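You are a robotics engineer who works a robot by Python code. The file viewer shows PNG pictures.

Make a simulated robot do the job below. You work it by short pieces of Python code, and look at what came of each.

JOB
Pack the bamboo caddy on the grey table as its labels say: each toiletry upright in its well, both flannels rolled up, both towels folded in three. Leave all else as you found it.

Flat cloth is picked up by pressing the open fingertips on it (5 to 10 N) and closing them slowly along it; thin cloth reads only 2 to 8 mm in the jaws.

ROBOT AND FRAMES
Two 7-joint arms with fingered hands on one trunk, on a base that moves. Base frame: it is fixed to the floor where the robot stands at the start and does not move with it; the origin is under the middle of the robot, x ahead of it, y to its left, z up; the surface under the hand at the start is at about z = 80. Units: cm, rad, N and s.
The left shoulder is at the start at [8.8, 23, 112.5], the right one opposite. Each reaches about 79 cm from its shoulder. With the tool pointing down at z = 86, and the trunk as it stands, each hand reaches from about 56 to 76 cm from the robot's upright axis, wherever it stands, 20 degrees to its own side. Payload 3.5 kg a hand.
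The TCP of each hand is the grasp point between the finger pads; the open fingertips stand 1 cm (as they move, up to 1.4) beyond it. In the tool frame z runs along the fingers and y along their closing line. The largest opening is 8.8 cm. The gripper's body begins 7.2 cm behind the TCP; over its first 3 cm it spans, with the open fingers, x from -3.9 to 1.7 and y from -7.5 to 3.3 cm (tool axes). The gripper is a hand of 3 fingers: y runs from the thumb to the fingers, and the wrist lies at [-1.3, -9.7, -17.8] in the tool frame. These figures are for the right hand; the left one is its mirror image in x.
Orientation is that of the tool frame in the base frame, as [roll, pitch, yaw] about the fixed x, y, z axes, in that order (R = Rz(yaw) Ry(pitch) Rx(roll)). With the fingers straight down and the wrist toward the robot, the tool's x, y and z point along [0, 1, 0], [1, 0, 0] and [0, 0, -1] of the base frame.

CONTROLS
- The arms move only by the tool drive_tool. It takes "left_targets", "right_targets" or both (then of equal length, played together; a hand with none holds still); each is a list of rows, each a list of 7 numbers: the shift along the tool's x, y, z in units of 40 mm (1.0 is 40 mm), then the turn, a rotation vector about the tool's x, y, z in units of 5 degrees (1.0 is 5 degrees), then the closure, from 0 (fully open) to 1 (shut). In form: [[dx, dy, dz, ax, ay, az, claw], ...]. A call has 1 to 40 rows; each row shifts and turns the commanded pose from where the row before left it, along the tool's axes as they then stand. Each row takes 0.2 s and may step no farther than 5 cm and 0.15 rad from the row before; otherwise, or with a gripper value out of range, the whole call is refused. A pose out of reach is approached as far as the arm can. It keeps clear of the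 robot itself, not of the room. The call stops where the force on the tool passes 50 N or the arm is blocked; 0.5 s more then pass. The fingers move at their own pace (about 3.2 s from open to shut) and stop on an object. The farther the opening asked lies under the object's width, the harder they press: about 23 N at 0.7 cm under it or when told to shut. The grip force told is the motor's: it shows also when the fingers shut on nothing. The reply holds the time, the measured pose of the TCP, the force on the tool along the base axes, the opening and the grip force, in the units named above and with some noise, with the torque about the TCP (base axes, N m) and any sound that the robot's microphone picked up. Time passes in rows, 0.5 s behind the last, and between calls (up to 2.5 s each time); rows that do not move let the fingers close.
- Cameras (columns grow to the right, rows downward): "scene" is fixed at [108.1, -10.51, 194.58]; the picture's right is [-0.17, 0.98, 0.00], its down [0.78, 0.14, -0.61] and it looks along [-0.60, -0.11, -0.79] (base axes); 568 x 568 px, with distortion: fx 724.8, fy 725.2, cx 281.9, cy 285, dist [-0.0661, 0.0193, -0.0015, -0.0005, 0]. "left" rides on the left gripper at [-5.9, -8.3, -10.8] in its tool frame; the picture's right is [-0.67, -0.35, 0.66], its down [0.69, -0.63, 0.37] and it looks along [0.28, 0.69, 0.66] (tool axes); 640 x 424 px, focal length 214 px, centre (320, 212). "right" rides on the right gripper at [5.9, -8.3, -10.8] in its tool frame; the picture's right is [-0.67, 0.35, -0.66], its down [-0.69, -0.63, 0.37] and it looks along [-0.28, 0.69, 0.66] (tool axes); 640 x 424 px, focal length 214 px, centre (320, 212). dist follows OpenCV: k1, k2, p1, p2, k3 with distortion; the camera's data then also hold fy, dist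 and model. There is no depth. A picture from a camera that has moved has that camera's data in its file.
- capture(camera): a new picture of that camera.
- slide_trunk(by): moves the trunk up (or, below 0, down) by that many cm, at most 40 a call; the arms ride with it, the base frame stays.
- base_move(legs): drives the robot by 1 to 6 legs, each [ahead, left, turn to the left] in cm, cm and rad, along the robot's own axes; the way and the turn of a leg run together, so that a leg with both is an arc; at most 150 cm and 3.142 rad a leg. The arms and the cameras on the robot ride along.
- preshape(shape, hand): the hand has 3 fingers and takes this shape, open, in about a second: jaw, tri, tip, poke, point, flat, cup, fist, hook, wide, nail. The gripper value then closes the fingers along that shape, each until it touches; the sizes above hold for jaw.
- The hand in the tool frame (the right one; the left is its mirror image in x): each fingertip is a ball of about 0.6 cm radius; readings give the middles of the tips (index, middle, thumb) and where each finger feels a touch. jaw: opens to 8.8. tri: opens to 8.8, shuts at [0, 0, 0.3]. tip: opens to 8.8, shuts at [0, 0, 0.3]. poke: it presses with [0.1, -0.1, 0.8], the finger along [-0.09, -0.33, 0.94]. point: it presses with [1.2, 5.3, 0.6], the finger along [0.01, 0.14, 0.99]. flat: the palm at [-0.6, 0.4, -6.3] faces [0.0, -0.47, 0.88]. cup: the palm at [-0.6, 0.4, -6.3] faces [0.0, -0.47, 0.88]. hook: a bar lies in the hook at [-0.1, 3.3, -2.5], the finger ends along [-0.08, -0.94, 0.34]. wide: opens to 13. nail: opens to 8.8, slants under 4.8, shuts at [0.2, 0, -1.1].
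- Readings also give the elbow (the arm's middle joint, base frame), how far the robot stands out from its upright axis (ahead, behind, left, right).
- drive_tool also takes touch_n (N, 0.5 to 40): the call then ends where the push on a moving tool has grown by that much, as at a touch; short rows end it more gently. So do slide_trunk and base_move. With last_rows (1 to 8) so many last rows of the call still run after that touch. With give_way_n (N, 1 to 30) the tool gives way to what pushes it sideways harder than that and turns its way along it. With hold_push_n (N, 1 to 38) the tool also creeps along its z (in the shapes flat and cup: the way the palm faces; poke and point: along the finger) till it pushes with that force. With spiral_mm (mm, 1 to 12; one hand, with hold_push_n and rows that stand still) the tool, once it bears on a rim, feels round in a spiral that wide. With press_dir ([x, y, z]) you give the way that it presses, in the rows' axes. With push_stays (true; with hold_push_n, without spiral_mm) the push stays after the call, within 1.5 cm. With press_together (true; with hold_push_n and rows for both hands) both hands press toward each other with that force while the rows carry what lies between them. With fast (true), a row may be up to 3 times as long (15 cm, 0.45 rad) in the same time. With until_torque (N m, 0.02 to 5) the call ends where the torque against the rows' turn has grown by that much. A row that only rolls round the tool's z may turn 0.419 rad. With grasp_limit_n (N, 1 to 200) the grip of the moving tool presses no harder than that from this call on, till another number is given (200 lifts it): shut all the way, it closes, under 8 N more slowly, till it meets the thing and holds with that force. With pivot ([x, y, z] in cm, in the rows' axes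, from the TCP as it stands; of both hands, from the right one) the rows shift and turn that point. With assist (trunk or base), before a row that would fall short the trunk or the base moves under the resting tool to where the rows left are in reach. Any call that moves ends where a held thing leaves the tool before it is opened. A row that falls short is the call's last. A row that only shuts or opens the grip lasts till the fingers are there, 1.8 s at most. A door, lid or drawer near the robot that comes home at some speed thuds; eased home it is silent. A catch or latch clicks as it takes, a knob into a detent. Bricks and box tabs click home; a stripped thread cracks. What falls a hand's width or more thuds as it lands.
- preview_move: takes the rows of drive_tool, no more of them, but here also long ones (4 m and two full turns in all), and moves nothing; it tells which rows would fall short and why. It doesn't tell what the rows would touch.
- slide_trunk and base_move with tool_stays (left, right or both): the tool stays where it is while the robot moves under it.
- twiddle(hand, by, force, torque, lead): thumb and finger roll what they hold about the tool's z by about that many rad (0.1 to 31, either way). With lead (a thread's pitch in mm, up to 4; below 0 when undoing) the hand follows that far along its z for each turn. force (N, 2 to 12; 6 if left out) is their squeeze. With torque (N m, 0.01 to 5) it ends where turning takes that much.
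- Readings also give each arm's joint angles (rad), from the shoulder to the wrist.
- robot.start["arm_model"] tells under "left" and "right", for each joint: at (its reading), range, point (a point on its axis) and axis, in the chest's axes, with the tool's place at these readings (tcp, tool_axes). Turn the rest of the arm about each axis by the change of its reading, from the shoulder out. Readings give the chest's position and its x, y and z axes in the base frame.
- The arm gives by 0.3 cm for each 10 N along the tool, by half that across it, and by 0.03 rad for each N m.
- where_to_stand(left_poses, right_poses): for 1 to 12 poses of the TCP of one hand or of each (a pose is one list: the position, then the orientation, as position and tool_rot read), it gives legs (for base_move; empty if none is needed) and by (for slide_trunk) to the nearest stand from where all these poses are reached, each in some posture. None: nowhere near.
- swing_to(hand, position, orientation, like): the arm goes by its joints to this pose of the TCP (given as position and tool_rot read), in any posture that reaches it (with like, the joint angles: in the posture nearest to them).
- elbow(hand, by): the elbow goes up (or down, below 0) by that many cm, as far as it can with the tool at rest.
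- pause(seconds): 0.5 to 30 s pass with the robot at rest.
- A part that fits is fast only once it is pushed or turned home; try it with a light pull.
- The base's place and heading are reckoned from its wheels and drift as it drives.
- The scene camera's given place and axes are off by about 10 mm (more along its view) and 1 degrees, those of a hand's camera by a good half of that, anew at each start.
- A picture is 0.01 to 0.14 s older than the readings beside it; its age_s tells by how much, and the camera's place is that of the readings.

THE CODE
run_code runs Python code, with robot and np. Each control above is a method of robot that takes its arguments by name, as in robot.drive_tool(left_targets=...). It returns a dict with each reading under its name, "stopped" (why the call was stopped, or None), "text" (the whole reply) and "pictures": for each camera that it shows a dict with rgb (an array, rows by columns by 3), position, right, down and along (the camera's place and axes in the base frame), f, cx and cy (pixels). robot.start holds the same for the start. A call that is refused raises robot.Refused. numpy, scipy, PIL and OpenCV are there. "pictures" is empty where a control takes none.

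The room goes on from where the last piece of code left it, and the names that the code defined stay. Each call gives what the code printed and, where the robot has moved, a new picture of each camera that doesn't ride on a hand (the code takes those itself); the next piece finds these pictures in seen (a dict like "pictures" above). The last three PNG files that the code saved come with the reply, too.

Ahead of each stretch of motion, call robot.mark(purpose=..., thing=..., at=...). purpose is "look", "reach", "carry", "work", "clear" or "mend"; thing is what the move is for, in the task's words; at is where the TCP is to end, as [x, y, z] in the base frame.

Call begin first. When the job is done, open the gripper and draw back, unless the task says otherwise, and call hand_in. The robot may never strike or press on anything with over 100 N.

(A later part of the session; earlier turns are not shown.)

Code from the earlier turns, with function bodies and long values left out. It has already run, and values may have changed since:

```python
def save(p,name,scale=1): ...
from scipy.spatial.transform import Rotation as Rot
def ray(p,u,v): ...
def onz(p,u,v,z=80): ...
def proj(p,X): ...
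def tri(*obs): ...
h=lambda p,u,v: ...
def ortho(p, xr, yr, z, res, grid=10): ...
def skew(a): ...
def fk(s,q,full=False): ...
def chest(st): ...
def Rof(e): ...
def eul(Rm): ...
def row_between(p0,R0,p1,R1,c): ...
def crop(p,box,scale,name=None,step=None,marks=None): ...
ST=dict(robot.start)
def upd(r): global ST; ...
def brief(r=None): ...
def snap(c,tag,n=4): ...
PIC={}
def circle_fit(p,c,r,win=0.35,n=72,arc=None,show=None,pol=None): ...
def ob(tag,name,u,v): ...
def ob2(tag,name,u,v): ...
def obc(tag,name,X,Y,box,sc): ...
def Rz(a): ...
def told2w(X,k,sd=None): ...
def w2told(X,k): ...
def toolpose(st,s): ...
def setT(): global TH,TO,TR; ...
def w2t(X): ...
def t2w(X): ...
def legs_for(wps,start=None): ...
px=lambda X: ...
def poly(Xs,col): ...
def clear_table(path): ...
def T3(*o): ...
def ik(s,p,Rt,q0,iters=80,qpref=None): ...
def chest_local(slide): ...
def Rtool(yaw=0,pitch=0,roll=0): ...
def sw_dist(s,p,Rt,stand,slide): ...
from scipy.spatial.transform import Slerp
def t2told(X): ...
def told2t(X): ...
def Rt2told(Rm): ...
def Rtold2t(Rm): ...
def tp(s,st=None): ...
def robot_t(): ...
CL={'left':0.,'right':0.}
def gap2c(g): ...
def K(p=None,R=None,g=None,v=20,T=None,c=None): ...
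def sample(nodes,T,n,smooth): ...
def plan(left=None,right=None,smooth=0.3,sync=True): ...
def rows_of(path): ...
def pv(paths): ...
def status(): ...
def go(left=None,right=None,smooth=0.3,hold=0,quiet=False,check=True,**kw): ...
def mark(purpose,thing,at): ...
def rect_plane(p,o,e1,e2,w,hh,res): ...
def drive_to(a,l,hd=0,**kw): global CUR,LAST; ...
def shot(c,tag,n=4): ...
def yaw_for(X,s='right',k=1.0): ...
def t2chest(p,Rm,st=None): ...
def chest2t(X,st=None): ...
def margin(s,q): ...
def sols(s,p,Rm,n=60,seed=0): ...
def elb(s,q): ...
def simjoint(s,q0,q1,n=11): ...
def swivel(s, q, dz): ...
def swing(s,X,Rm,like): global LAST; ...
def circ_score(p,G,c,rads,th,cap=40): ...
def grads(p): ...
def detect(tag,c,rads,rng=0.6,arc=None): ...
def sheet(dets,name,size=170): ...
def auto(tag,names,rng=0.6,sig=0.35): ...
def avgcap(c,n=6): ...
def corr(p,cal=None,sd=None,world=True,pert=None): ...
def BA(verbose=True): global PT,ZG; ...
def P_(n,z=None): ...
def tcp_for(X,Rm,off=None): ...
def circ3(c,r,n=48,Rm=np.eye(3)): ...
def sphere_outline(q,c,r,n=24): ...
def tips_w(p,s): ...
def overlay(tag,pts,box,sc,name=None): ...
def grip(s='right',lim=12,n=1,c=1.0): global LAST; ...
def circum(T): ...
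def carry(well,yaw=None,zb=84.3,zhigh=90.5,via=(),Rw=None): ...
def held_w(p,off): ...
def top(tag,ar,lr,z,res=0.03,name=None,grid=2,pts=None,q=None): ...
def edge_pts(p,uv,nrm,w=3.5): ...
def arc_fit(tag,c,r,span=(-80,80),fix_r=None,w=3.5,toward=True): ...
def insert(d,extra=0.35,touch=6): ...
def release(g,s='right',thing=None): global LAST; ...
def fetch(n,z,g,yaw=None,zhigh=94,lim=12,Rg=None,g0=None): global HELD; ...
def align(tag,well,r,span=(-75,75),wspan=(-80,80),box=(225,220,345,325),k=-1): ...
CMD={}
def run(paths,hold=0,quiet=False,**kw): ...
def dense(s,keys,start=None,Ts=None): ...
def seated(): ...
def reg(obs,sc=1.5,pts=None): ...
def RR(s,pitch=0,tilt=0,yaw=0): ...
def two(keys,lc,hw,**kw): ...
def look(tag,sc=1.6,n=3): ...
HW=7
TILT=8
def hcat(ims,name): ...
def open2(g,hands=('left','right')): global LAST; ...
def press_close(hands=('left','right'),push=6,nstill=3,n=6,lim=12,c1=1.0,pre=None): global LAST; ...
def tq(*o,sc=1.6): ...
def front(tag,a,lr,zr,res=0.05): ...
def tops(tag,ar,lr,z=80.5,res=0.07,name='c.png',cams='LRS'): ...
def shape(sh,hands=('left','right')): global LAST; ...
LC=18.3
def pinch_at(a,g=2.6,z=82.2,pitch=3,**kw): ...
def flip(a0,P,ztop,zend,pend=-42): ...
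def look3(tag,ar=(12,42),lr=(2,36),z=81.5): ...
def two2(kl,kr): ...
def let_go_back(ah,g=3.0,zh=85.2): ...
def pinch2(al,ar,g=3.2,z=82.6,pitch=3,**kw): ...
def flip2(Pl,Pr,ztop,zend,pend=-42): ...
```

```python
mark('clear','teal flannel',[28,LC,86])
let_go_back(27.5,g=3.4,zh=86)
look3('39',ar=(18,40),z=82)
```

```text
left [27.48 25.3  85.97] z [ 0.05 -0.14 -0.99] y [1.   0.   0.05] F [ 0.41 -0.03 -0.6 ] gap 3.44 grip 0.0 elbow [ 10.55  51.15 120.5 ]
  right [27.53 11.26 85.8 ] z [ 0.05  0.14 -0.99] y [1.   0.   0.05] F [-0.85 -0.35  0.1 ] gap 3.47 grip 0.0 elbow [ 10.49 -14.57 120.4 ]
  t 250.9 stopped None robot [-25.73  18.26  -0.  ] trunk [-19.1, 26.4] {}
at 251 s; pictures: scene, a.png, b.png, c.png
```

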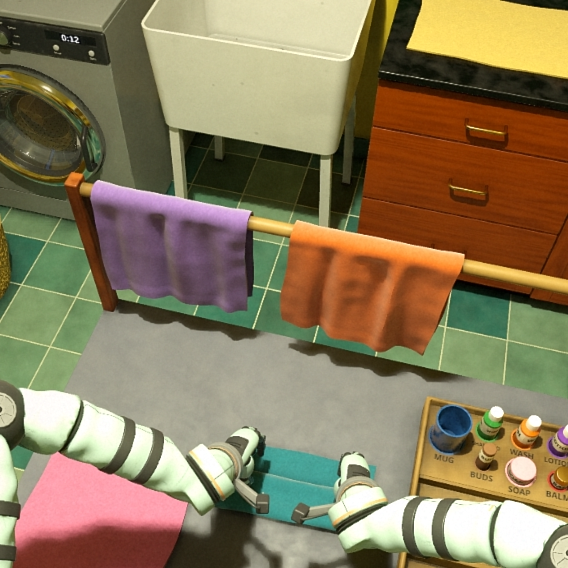

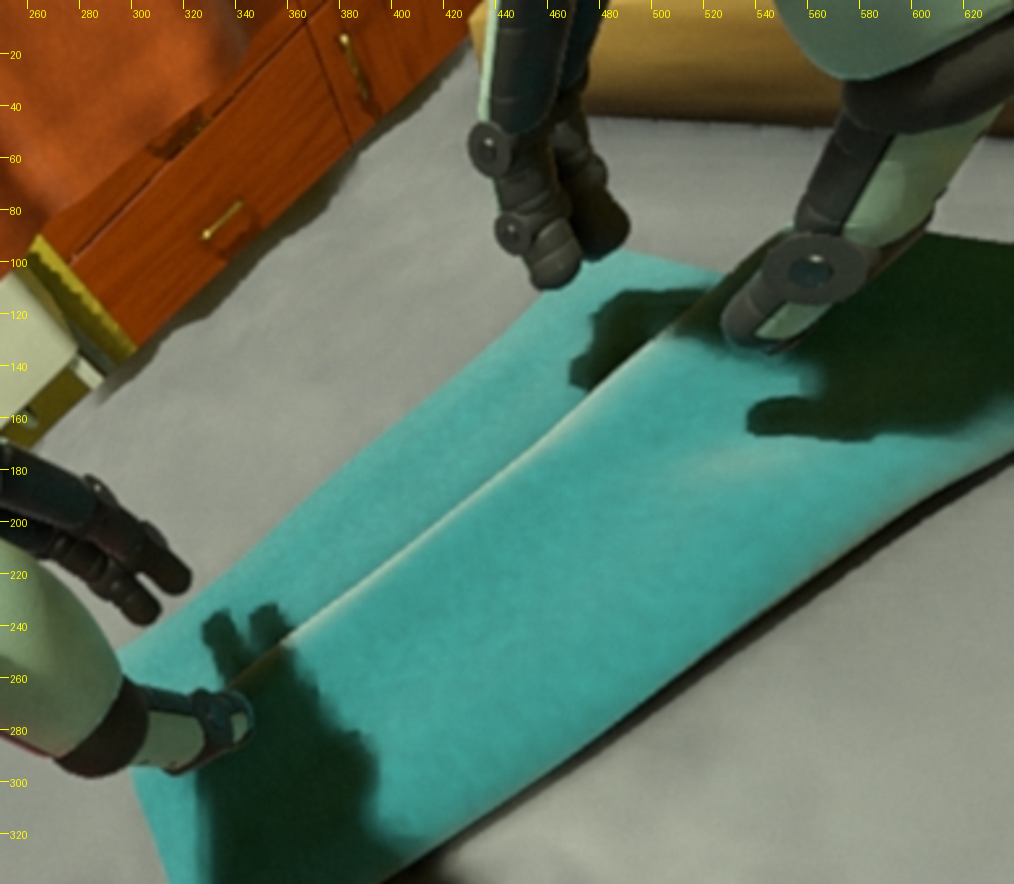

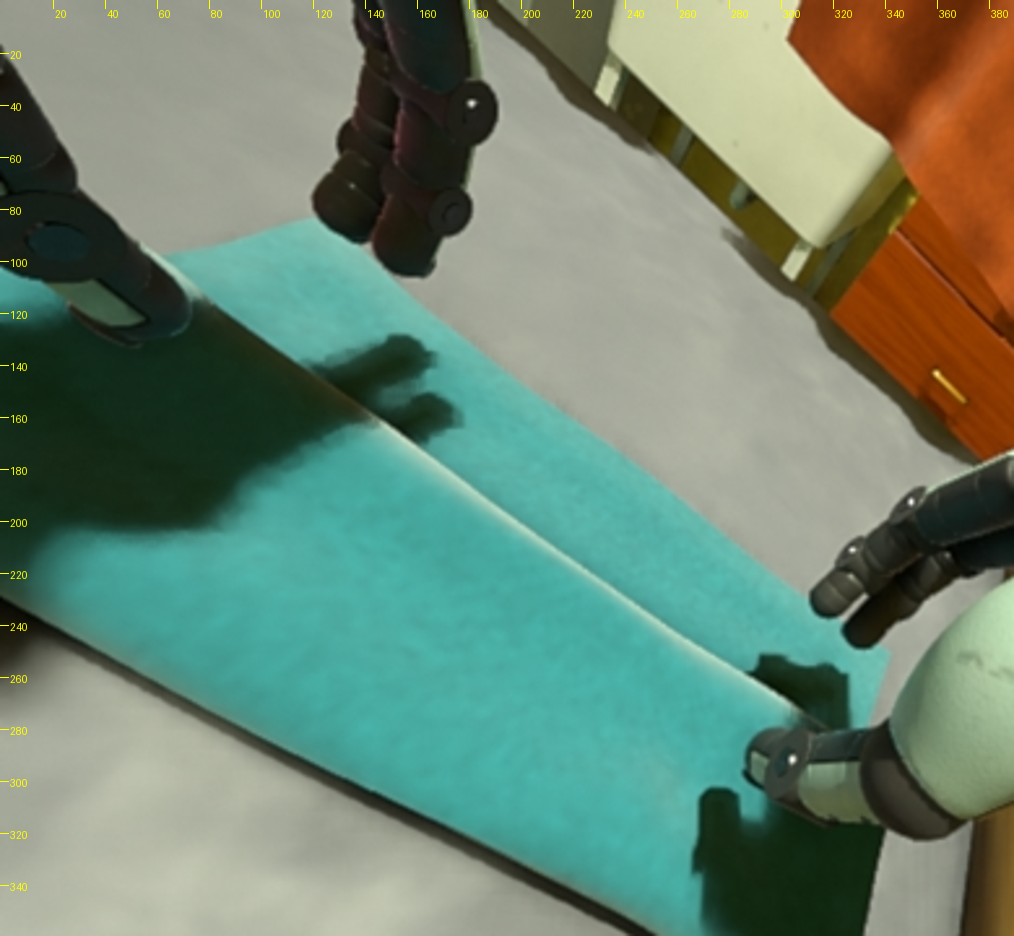

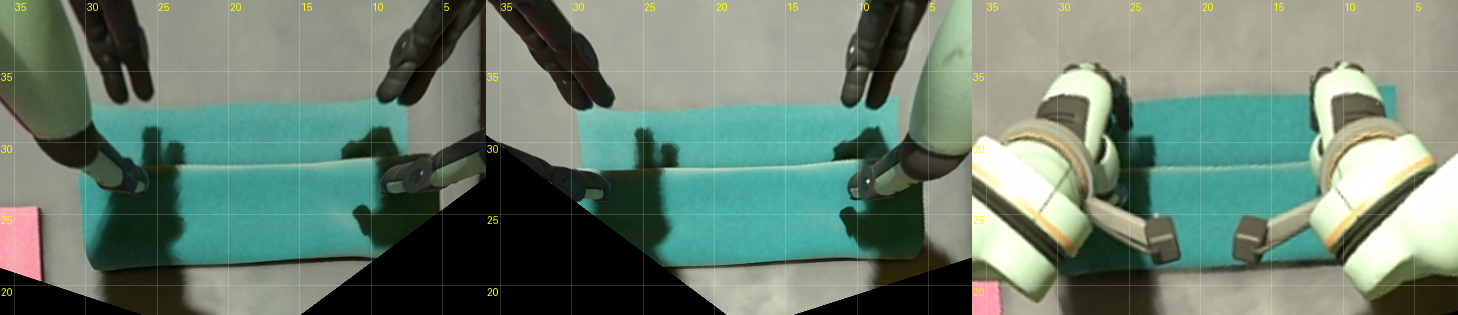

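```python
def lin2(kl,kr,n):
    """straight rows with the closure stepped along: k=(a,z,pitch,gap)"""
    out={}
    for s,sg,ks in(('left',1,kl),('right',-1,kr)):
        p,Rm=CMD.get(s) or tp(s);c=CL[s];path=[(p,Rm,c)]
        for k,m in zip(ks,n):
            p1=np.array([k[0],LC+sg*HW,k[1]]);R1=RR(s,k[2],TILT);c1=gap2c(k[3]);sl=Slerp([0,1],Rot.from_matrix(np.array([Rm,R1])))
            for i in range(1,m+1): f=i/m;path.append((p+(p1-p)*f,sl(f).as_matrix(),c+(c1-c)*f))
            p,Rm,c=p1,R1,c1
        out[s]=path
    return out
mark('mend','teal flannel',[22.5,LC,81.85])
run(lin2([(24.8,85.5,0,8.8),(24.8,81.85,0,8.8)],[(25.2,85.5,0,8.8),(25.2,81.85,0,8.8)],[10,5]),quiet=True)
run(lin2([(22.5,81.85,0,1.2)],[(22.9,81.85,0,1.2)],[15]),hold=1,grasp_limit_n=8)
print(ST['left_fingertips'],ST['right_fingertips'])
look3('40',ar=(16,40),z=82)
```

```text
left [22.5  25.33 81.86] z [-0.   -0.14 -0.99] y [ 1. -0. -0.] F [-0.44 -0.99  2.5 ] gap 1.26 grip 6.7 elbow [ 11.19  50.96 118.2 ]
  right [22.84 11.29 81.84] z [-0.    0.15 -0.99] y [ 1.  0. -0.] F [-0.63  1.31  1.6 ] gap 1.23 grip 6.4 elbow [ 11.03 -14.79 117.69]
  t 258.1 stopped None robot [-25.73  18.26  -0.  ] trunk [-19.1, 26.4] {}
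[[-0.49, 0.76, 0.3], [0.88, 0.89, 0.26], [-0.14, -1.04, 0.08]] [[0.49, 0.78, 0.18], [-0.87, 0.88, 0.22], [0.06, -1.1, 0.27]]
at 258 s; pictures: scene, a.png, b.png, c.png
```

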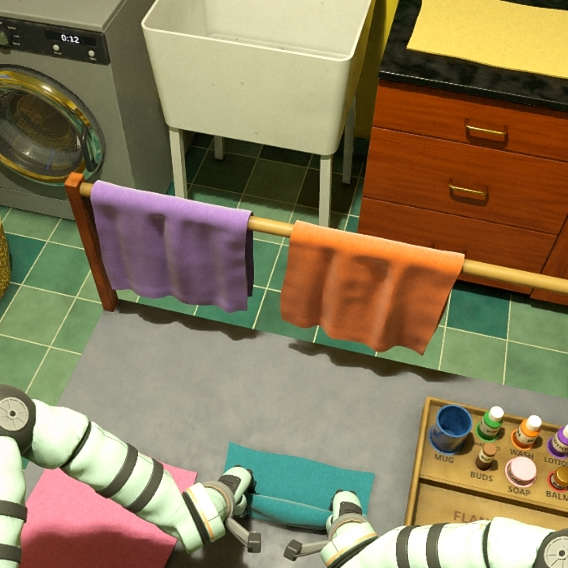

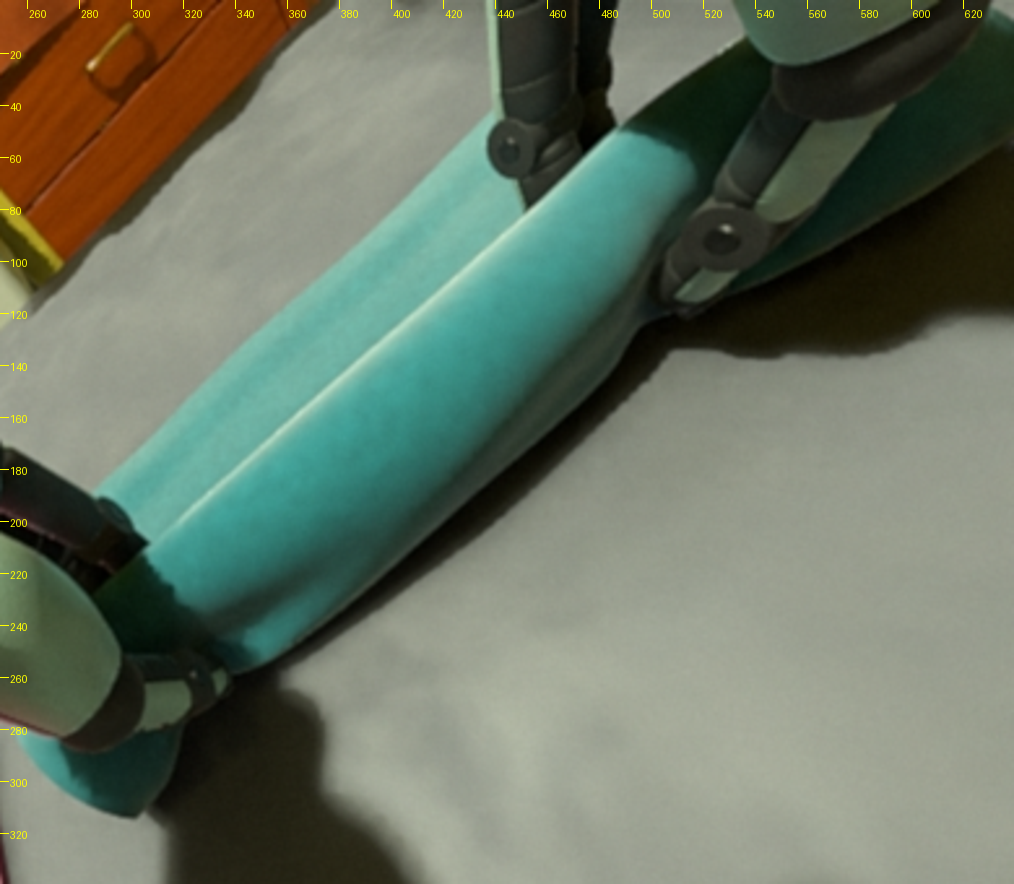

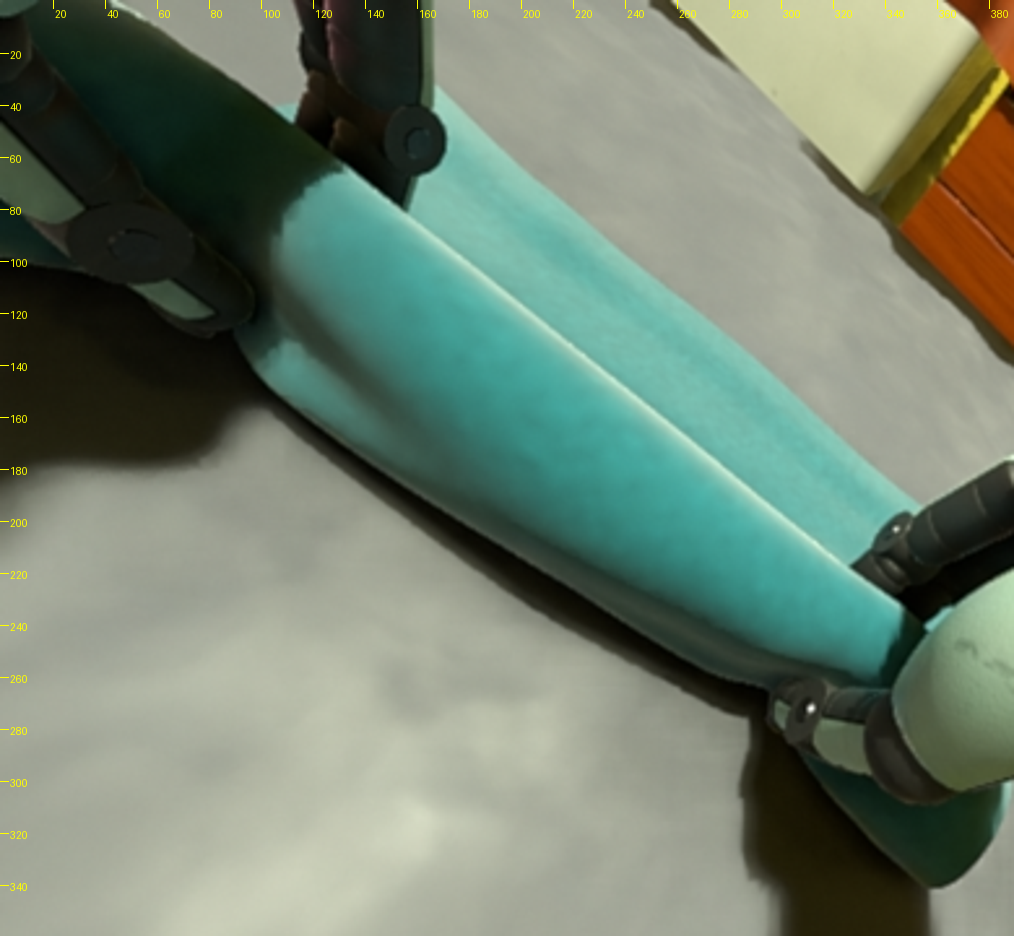

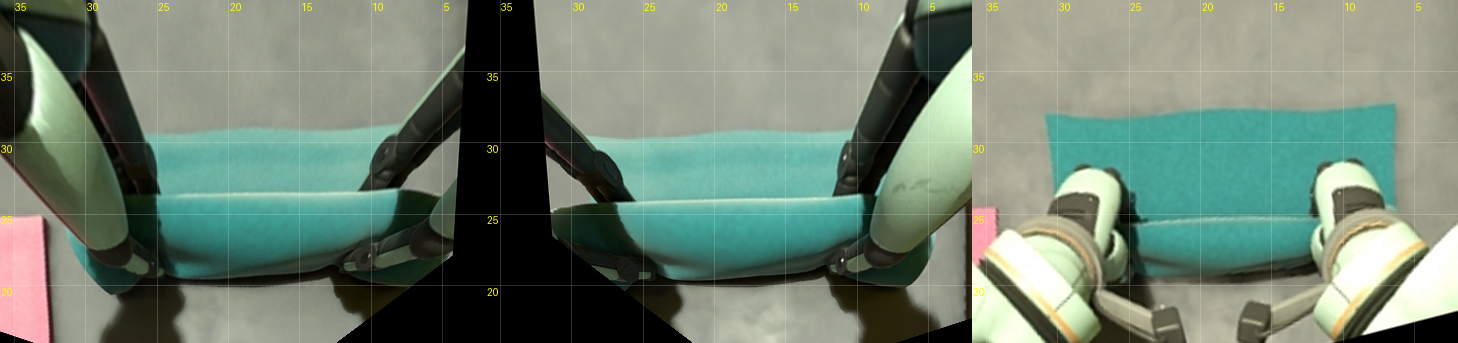

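```python
import inspect
status()
look('41')
```

```text
  left [22.5  25.33 81.86] z [-0.   -0.14 -0.99] y [ 1. -0. -0.] F [-0.44 -0.99  2.5 ] gap 1.26 grip 6.7 elbow [ 11.19  50.96 118.2 ]
  right [22.84 11.29 81.84] z [-0.    0.15 -0.99] y [ 1.  0. -0.] F [-0.63  1.31  1.6 ] gap 1.23 grip 6.4 elbow [ 11.03 -14.79 117.69]
  t 258.1 stopped None robot [-25.73  18.26  -0.  ] trunk [-19.1, 26.4] {}
at 258 s; pictures: a.png, b.png
```

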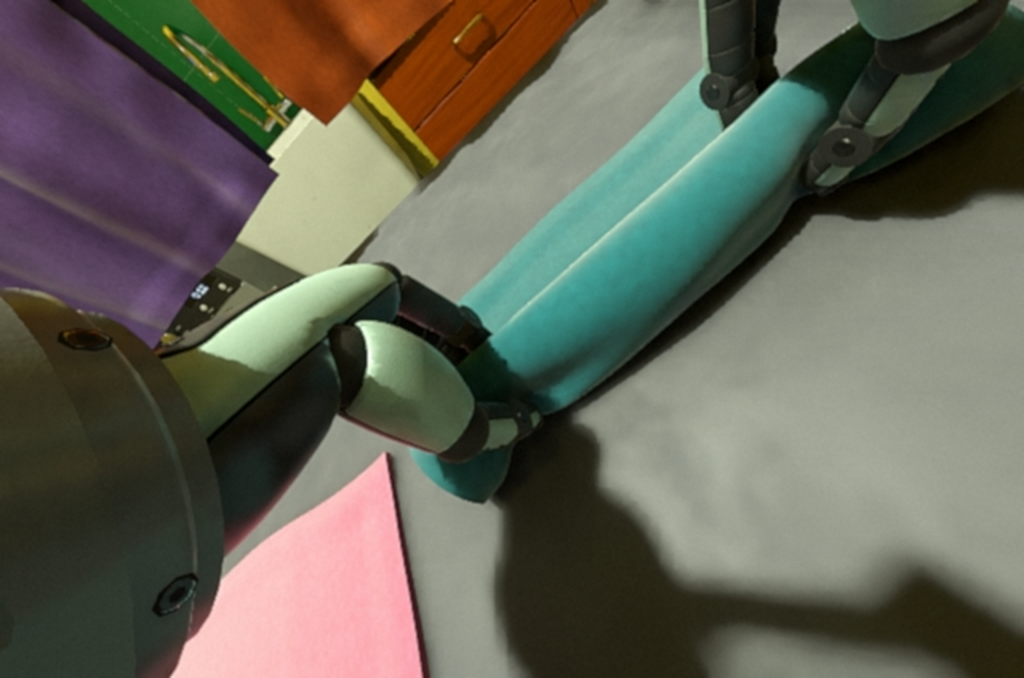

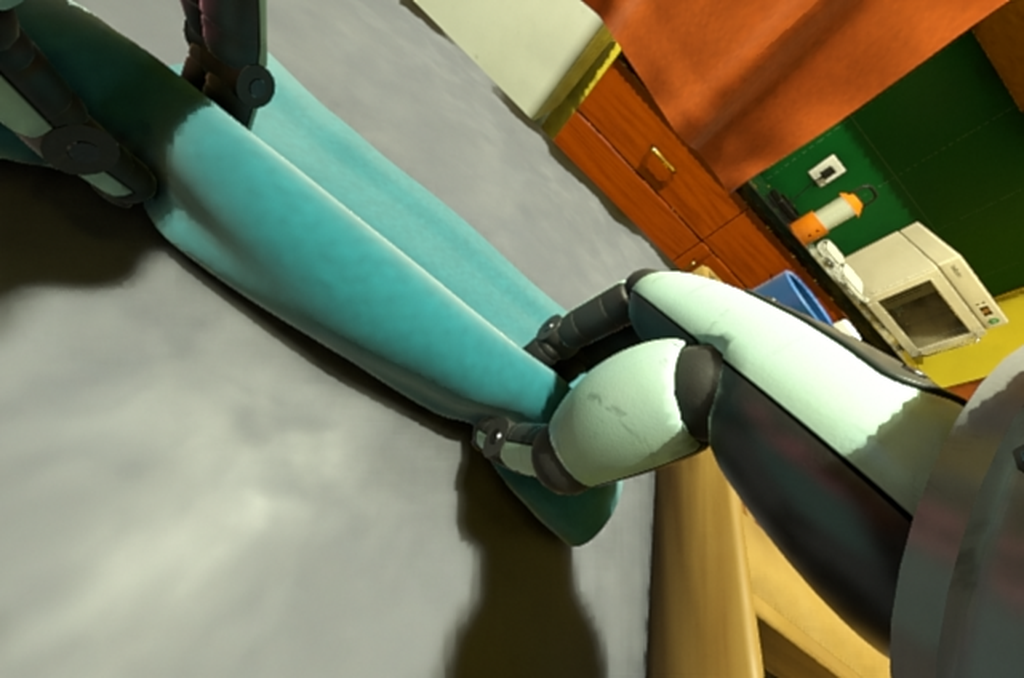

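```python
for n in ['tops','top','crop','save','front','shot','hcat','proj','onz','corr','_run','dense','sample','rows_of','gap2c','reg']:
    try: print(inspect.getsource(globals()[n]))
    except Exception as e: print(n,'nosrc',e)
save(PIC['S41'],'a.png',1.8)
u=proj(corr(PIC['S41']),t2w([26,18,81]));print(u)
crop(PIC['S41'],(int(u[0]-110),int(u[1]-70),int(u[0]+110),int(u[1]+70)),5,'b.png',20)
```

```text
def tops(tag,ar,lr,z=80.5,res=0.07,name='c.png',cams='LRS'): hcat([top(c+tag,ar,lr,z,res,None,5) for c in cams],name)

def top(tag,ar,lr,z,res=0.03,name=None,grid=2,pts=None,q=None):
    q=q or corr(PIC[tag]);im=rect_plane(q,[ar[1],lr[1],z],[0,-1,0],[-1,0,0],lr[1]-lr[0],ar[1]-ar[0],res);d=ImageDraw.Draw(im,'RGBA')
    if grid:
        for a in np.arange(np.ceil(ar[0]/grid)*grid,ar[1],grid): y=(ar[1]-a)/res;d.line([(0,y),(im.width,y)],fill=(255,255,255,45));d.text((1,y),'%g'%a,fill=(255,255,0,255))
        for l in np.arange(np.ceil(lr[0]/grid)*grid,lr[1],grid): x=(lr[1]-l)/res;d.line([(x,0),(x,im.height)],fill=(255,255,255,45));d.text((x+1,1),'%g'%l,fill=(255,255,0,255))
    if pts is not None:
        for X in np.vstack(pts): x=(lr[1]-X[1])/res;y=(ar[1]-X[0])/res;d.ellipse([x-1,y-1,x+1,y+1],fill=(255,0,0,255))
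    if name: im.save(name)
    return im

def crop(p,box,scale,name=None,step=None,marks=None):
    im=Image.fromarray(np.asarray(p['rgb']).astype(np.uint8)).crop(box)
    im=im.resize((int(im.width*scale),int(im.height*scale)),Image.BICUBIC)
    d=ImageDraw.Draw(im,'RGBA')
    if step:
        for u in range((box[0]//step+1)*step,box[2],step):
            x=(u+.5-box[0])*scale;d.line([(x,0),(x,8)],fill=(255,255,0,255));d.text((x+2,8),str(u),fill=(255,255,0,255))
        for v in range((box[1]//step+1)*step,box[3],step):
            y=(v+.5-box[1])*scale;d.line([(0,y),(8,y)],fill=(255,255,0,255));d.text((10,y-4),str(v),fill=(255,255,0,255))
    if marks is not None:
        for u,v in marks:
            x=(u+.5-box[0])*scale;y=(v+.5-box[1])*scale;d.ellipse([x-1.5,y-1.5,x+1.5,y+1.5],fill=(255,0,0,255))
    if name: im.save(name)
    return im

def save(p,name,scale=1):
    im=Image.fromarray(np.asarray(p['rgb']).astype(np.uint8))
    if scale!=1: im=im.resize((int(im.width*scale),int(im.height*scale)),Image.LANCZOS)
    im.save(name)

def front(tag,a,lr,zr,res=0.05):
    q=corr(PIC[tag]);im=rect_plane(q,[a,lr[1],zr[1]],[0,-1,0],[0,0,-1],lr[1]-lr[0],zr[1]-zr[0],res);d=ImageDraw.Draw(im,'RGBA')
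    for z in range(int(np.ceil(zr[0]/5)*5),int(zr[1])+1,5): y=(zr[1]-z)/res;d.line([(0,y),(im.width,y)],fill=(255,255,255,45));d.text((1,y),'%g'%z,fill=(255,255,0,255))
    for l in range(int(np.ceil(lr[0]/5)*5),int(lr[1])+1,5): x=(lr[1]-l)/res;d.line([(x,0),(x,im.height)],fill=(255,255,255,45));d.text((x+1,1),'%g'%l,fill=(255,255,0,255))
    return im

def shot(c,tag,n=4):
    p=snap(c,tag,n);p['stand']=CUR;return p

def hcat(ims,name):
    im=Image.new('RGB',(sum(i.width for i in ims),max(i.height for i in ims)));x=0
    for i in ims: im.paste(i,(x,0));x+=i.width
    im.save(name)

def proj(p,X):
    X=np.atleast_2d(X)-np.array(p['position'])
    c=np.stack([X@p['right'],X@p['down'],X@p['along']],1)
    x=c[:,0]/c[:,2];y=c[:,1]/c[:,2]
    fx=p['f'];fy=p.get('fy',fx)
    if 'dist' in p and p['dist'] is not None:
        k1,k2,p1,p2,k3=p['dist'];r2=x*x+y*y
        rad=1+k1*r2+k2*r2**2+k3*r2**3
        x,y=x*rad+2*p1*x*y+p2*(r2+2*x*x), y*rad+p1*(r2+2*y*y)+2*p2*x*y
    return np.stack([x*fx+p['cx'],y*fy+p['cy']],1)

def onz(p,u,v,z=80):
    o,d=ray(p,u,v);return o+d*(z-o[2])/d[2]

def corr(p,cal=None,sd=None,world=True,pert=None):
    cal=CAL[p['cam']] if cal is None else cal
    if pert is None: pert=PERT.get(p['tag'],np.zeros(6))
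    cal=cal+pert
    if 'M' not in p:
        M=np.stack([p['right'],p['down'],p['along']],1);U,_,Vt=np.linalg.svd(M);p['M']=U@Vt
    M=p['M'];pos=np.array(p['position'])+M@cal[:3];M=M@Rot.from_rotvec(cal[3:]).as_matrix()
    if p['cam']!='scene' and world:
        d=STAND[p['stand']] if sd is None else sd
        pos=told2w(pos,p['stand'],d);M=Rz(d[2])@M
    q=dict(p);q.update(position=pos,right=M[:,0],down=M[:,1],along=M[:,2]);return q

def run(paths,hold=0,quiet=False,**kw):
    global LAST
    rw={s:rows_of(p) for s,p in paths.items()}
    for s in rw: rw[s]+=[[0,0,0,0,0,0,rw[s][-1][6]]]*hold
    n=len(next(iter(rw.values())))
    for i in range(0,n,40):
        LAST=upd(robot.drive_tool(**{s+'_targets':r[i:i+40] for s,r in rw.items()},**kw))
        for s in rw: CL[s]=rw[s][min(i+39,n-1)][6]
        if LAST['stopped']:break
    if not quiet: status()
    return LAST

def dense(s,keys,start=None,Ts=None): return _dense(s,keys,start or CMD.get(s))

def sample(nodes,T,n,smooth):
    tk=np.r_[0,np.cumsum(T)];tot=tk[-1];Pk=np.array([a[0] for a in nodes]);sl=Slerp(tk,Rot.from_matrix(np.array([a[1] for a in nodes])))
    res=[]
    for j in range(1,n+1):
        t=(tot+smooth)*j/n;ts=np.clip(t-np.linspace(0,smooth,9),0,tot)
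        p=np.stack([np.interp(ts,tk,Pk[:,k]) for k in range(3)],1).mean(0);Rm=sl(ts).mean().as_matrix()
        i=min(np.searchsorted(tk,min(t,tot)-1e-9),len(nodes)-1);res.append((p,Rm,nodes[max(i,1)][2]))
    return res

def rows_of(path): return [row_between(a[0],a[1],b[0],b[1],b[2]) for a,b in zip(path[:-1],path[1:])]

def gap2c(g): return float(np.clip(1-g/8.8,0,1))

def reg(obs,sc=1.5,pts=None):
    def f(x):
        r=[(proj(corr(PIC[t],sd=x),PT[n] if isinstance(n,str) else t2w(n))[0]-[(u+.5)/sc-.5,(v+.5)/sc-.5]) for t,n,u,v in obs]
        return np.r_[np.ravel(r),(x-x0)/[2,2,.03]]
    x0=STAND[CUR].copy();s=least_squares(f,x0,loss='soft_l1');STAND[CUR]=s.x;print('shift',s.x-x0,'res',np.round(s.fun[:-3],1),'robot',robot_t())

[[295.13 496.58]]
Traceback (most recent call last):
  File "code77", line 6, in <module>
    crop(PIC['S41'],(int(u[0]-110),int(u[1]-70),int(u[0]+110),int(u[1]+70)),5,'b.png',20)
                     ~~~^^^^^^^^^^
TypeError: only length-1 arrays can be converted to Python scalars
at 258 s; pictures: a.png
```

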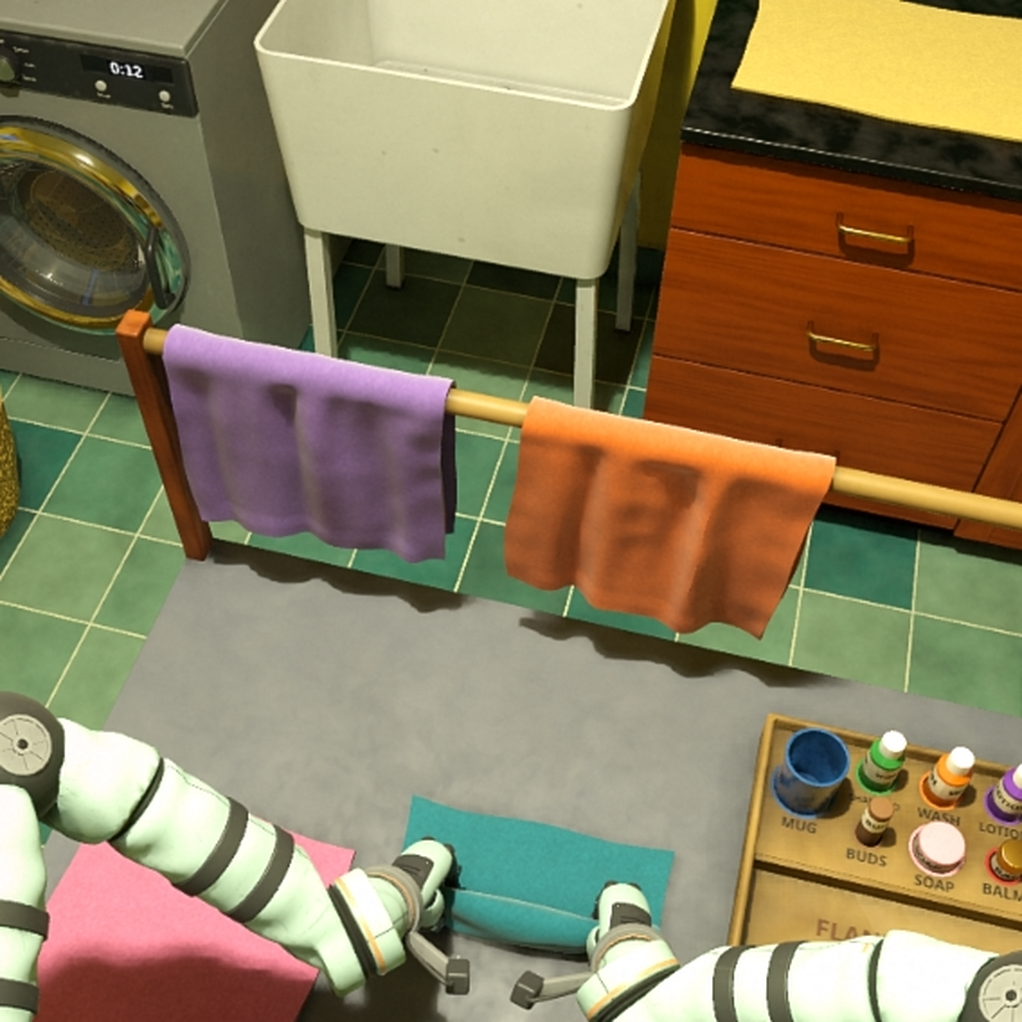

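```python
def thumbkey(at,zt,pitch,gap):
    p=np.radians(pitch);y=np.array([np.cos(p),np.sin(p)]);z=np.array([np.sin(p),-np.cos(p)])
    zz=0.3+0.4*np.sin(np.pi*min(gap,8.8)/8.8)-0.2*gap/8.8
    t=np.array([at,zt])+(gap/2+0.65)*y-zz*z;return t
mark('work','teal flannel',[28,LC,83.5])
t1=thumbkey(22.2,82.35,-20,1.25)
ks=[(t1[0],t1[1],-20,0)]
for at,zt,pt,g in[(22.3,82.4,-17,1.6),(23.0,82.7,-6,4.2),(24.0,82.9,0,6.8)]:
    t=thumbkey(at,zt,pt,g);ks.append((t[0],t[1],pt,g))
print(np.round(ks,2))
paths=lin2(ks,ks,[4,1,5,5]);print(pv(paths)['text'][:200])
run(paths)
print({k:v for k,v in ST.items() if 'tip' in k})
look3('42',(16,40),(2,36))
```

```text
[[ 23.55  82.33 -20.     0.  ]
 [ 23.83  82.43 -17.     1.6 ]
 [ 25.8   83.01  -6.     4.2 ]
 [ 28.05  83.31   0.     6.8 ]]
every row is in reach
left fingertips at the last pose, as now bent (base frame): [[57.7, -14.4, 83.1], [57.4, -15.7, 83.0], [59.5, -15.1, 83.1]]
right fingertips at the last pose, as now bent (base f
  left [28.07 25.35 83.36] z [-0.   -0.14 -0.99] y [ 1. -0. -0.] F [-0.21 -0.54  0.7 ] gap 6.8 grip 0.0 elbow [ 11.11  50.23 119.3 ]
  right [28.02 11.35 83.32] z [ 0.    0.13 -0.99] y [ 1. -0.  0.] F [-1.36 -0.33  2.  ] gap 6.89 grip 0.0 elbow [ 11.12 -13.55 119.1 ]
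  t 261.8 stopped None robot [-25.73  18.26  -0.  ] trunk [-19.1, 26.4] {}
{'left_fingertips': [[-0.37, 3.86, 0.35], [0.94, 3.9, 0.41], [-0.01, -4.03, 0.31]], 'right_fingertips': [[0.5, 4.04, 0.39], [-1.0, 3.91, 0.28], [0.03, -4.02, 0.27]]}
at 262 s; pictures: scene, a.png, b.png, c.png
```

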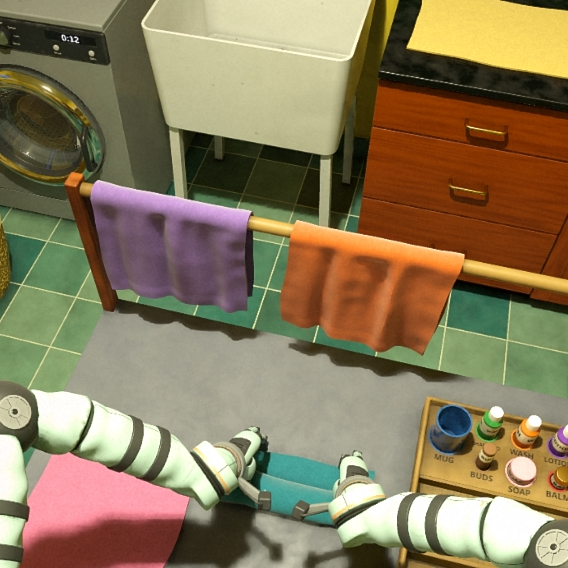

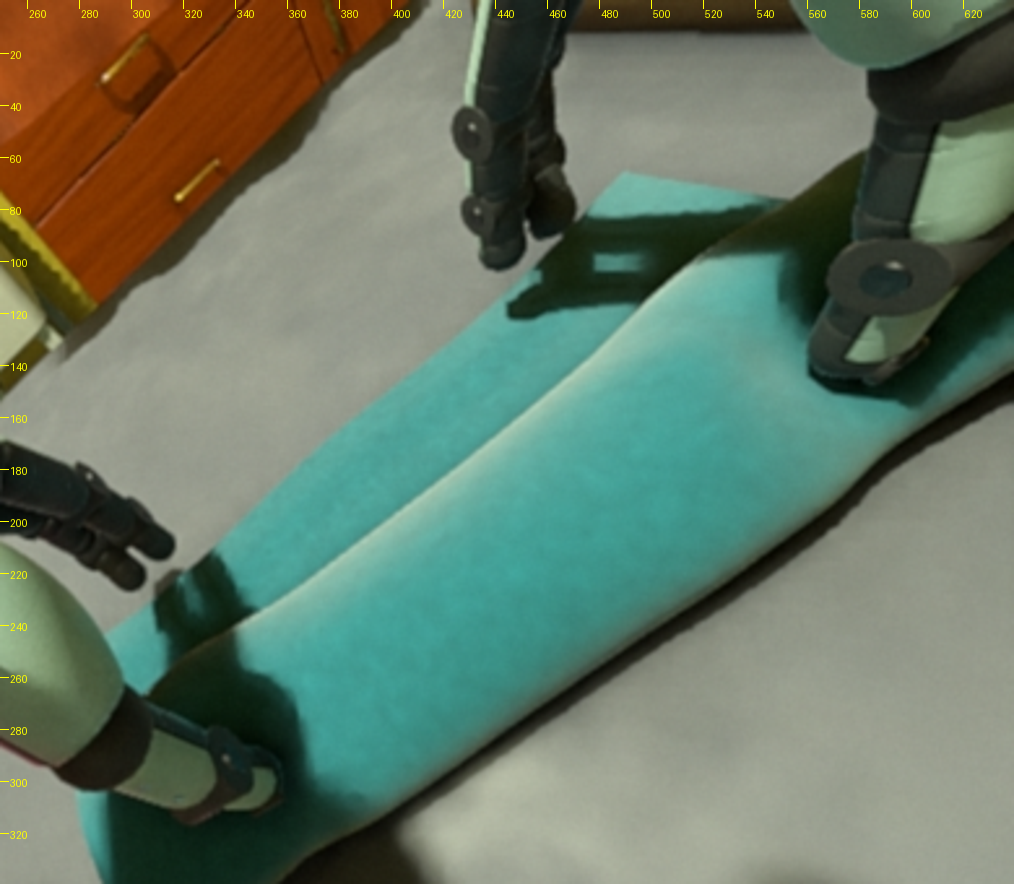

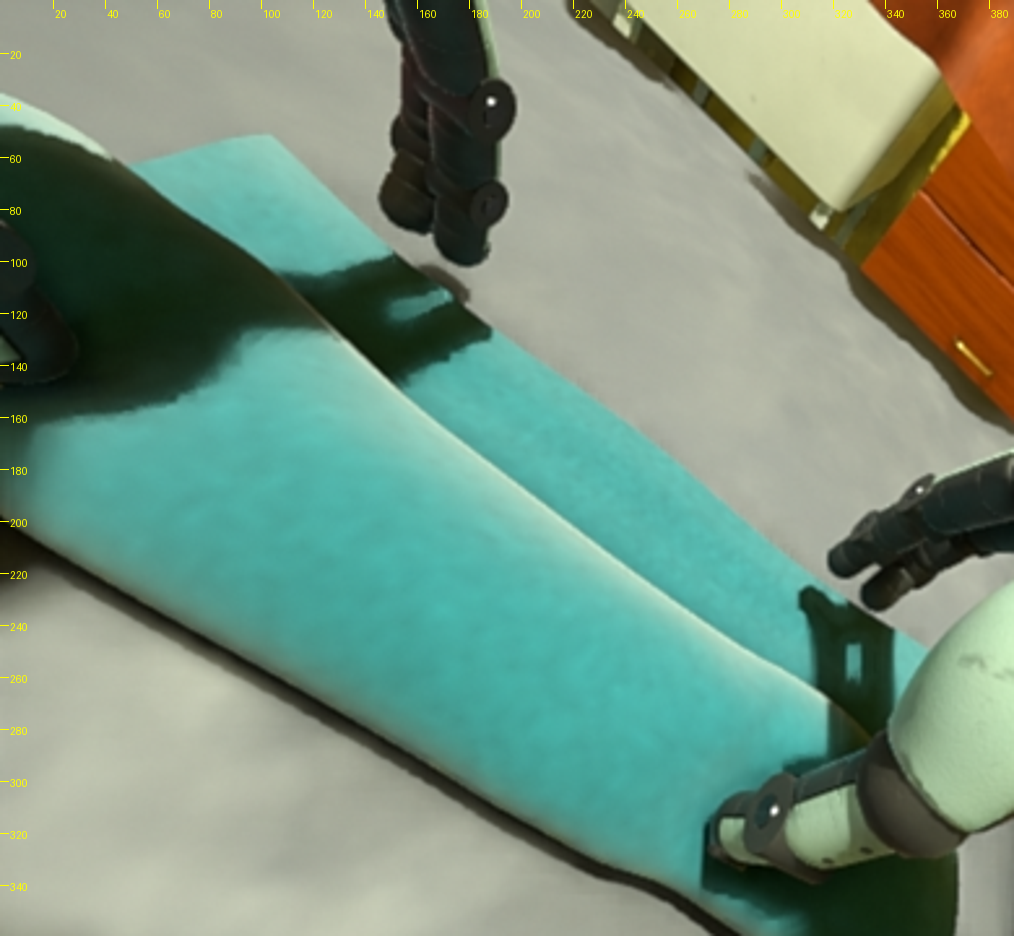

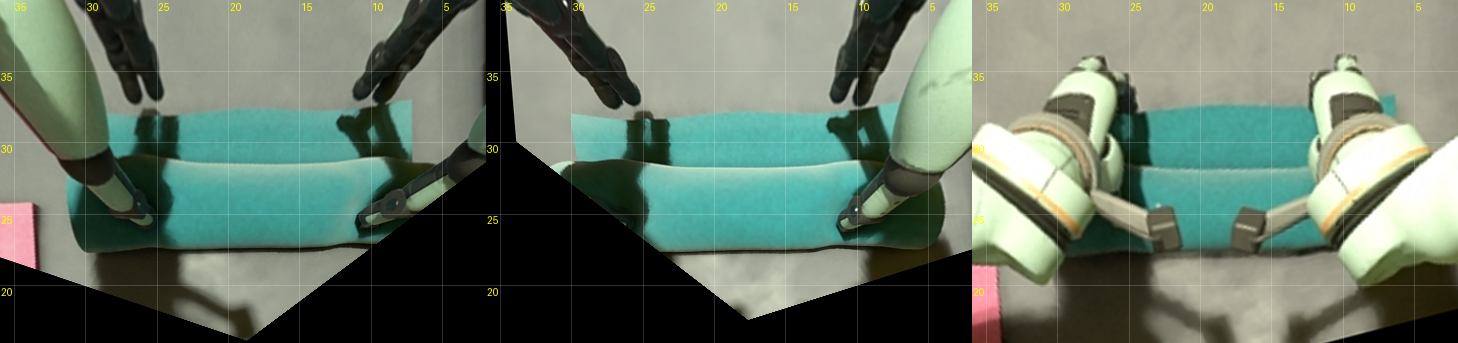

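```python
mark('work','teal flannel',[33,LC,83.3])
go(**two([(32.6,83.25,0,6.8,4)],LC,HW,tilt=TILT),smooth=0.25)
look3('43',(18,42),(2,36))
```

```text
left [32.62 25.28 83.24] z [ 0.   -0.13 -0.99] y [ 1. -0.  0.] F [-1.91  2.31  0.4 ] gap 6.86 grip 0.0 elbow [ 11.6   48.49 119.1 ]
  right [32.63 11.22 83.32] z [-0.    0.14 -0.99] y [ 1. -0. -0.] F [-1.32  1.81  0.2 ] gap 6.92 grip 0.1 elbow [ 11.53 -12.37 118.8 ]
  t 263.6 stopped None robot [-25.73  18.26  -0.  ] trunk [-19.1, 26.4] {}
at 264 s; pictures: scene, a.png, b.png, c.png
```

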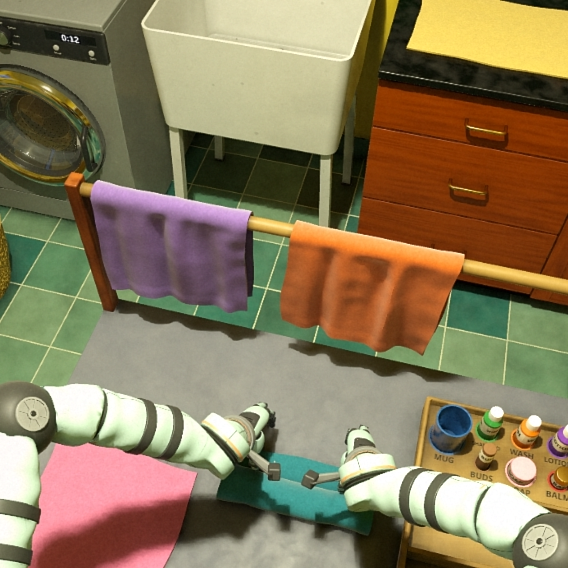

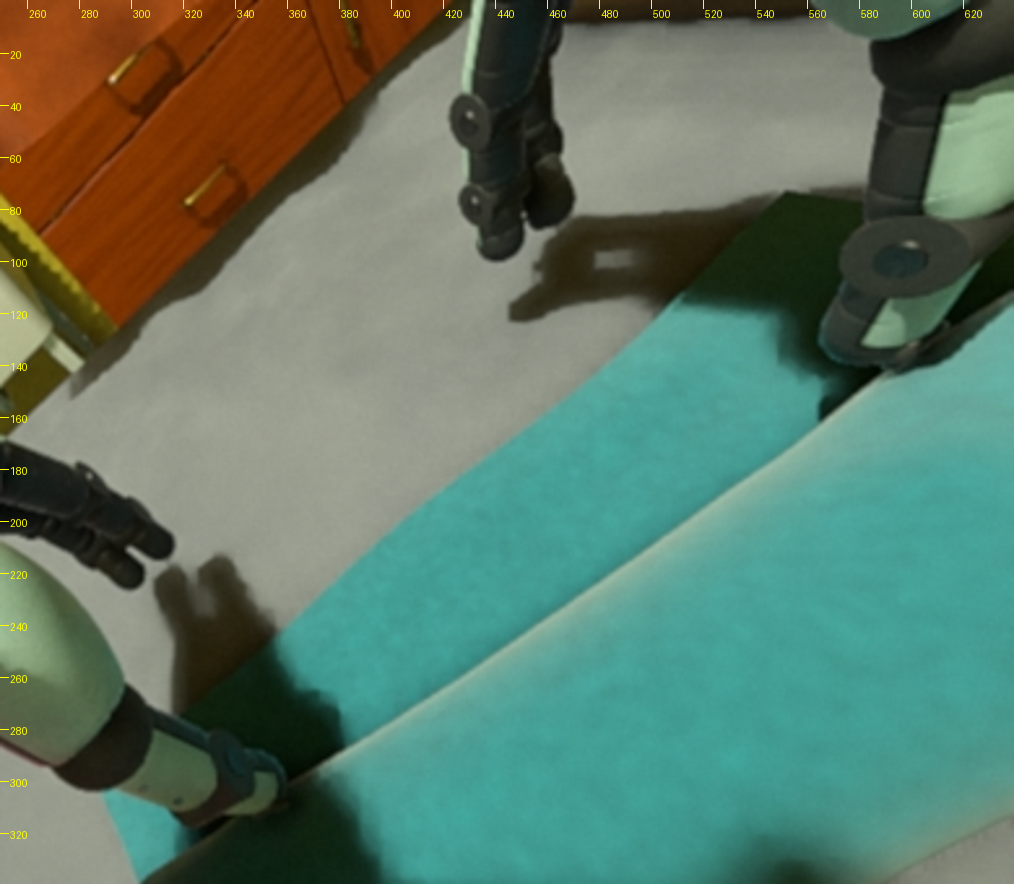

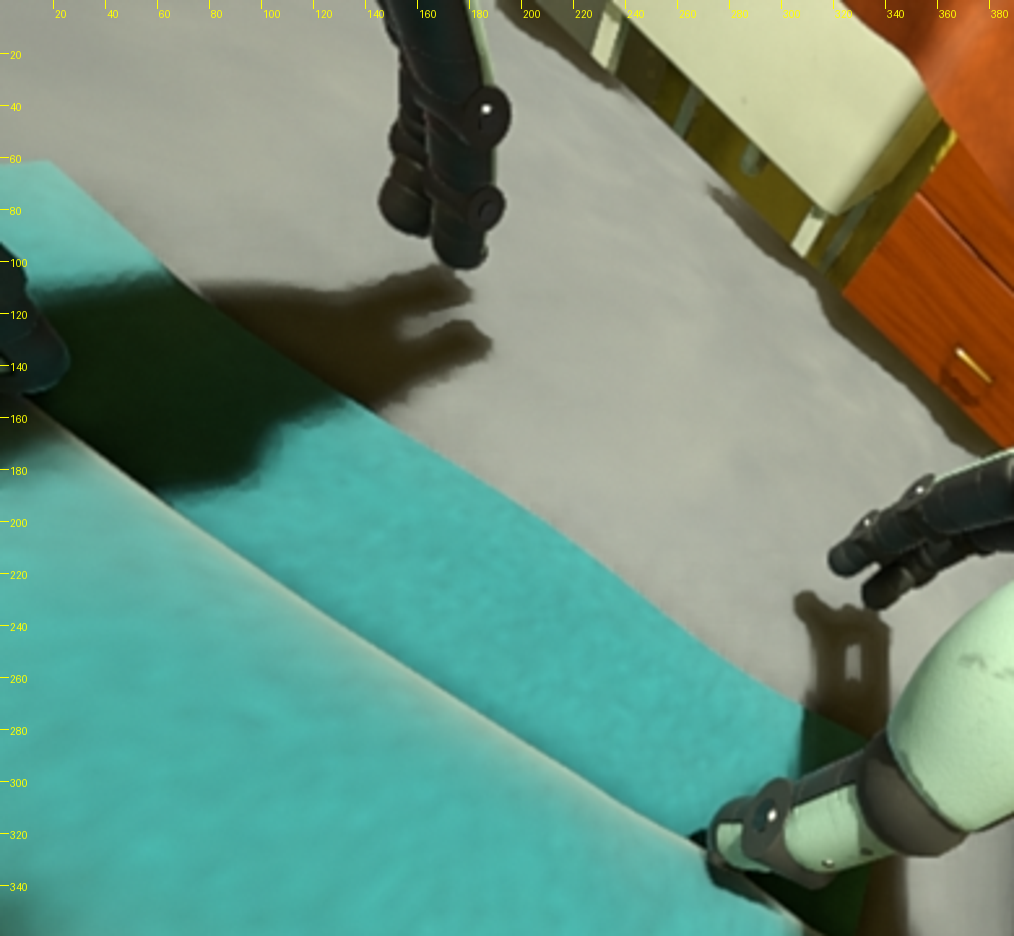

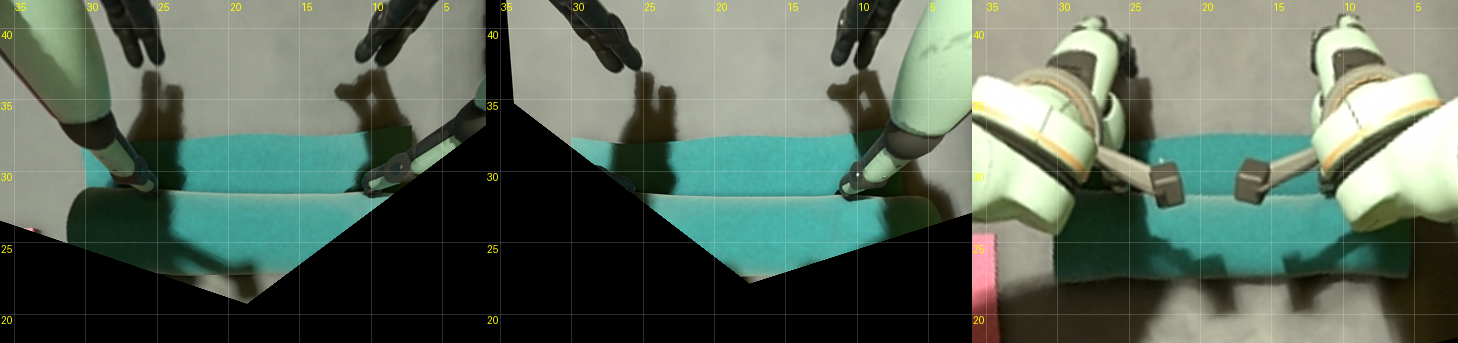

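```python
mark('reach','teal flannel',[25.3,LC,81.9])
go(**two([(32.4,86.2,2,7.2,10),(25.6,86.2,5,7.2,12),(25.3,82.0,5,7.2,7)],LC,HW,tilt=TILT),smooth=0.3,quiet=True)
look3('44',(18,42),(2,36));status()
```

```text
left [25.22 25.24 82.03] z [ 0.09 -0.14 -0.99] y [1.   0.   0.09] F [-1.02 -1.19 -1.2 ] gap 7.22 grip 0.0 elbow [ 11.37  50.48 117.8 ]
  right [25.28 11.28 81.92] z [ 0.08  0.14 -0.99] y [1.   0.   0.09] F [-0.95  0.24  0.4 ] gap 7.28 grip 0.0 elbow [ 11.26 -14.34 117.3 ]
  t 265.8 stopped None robot [-25.73  18.26  -0.  ] trunk [-19.1, 26.4] {}
at 266 s; pictures: scene, a.png, b.png, c.png
```

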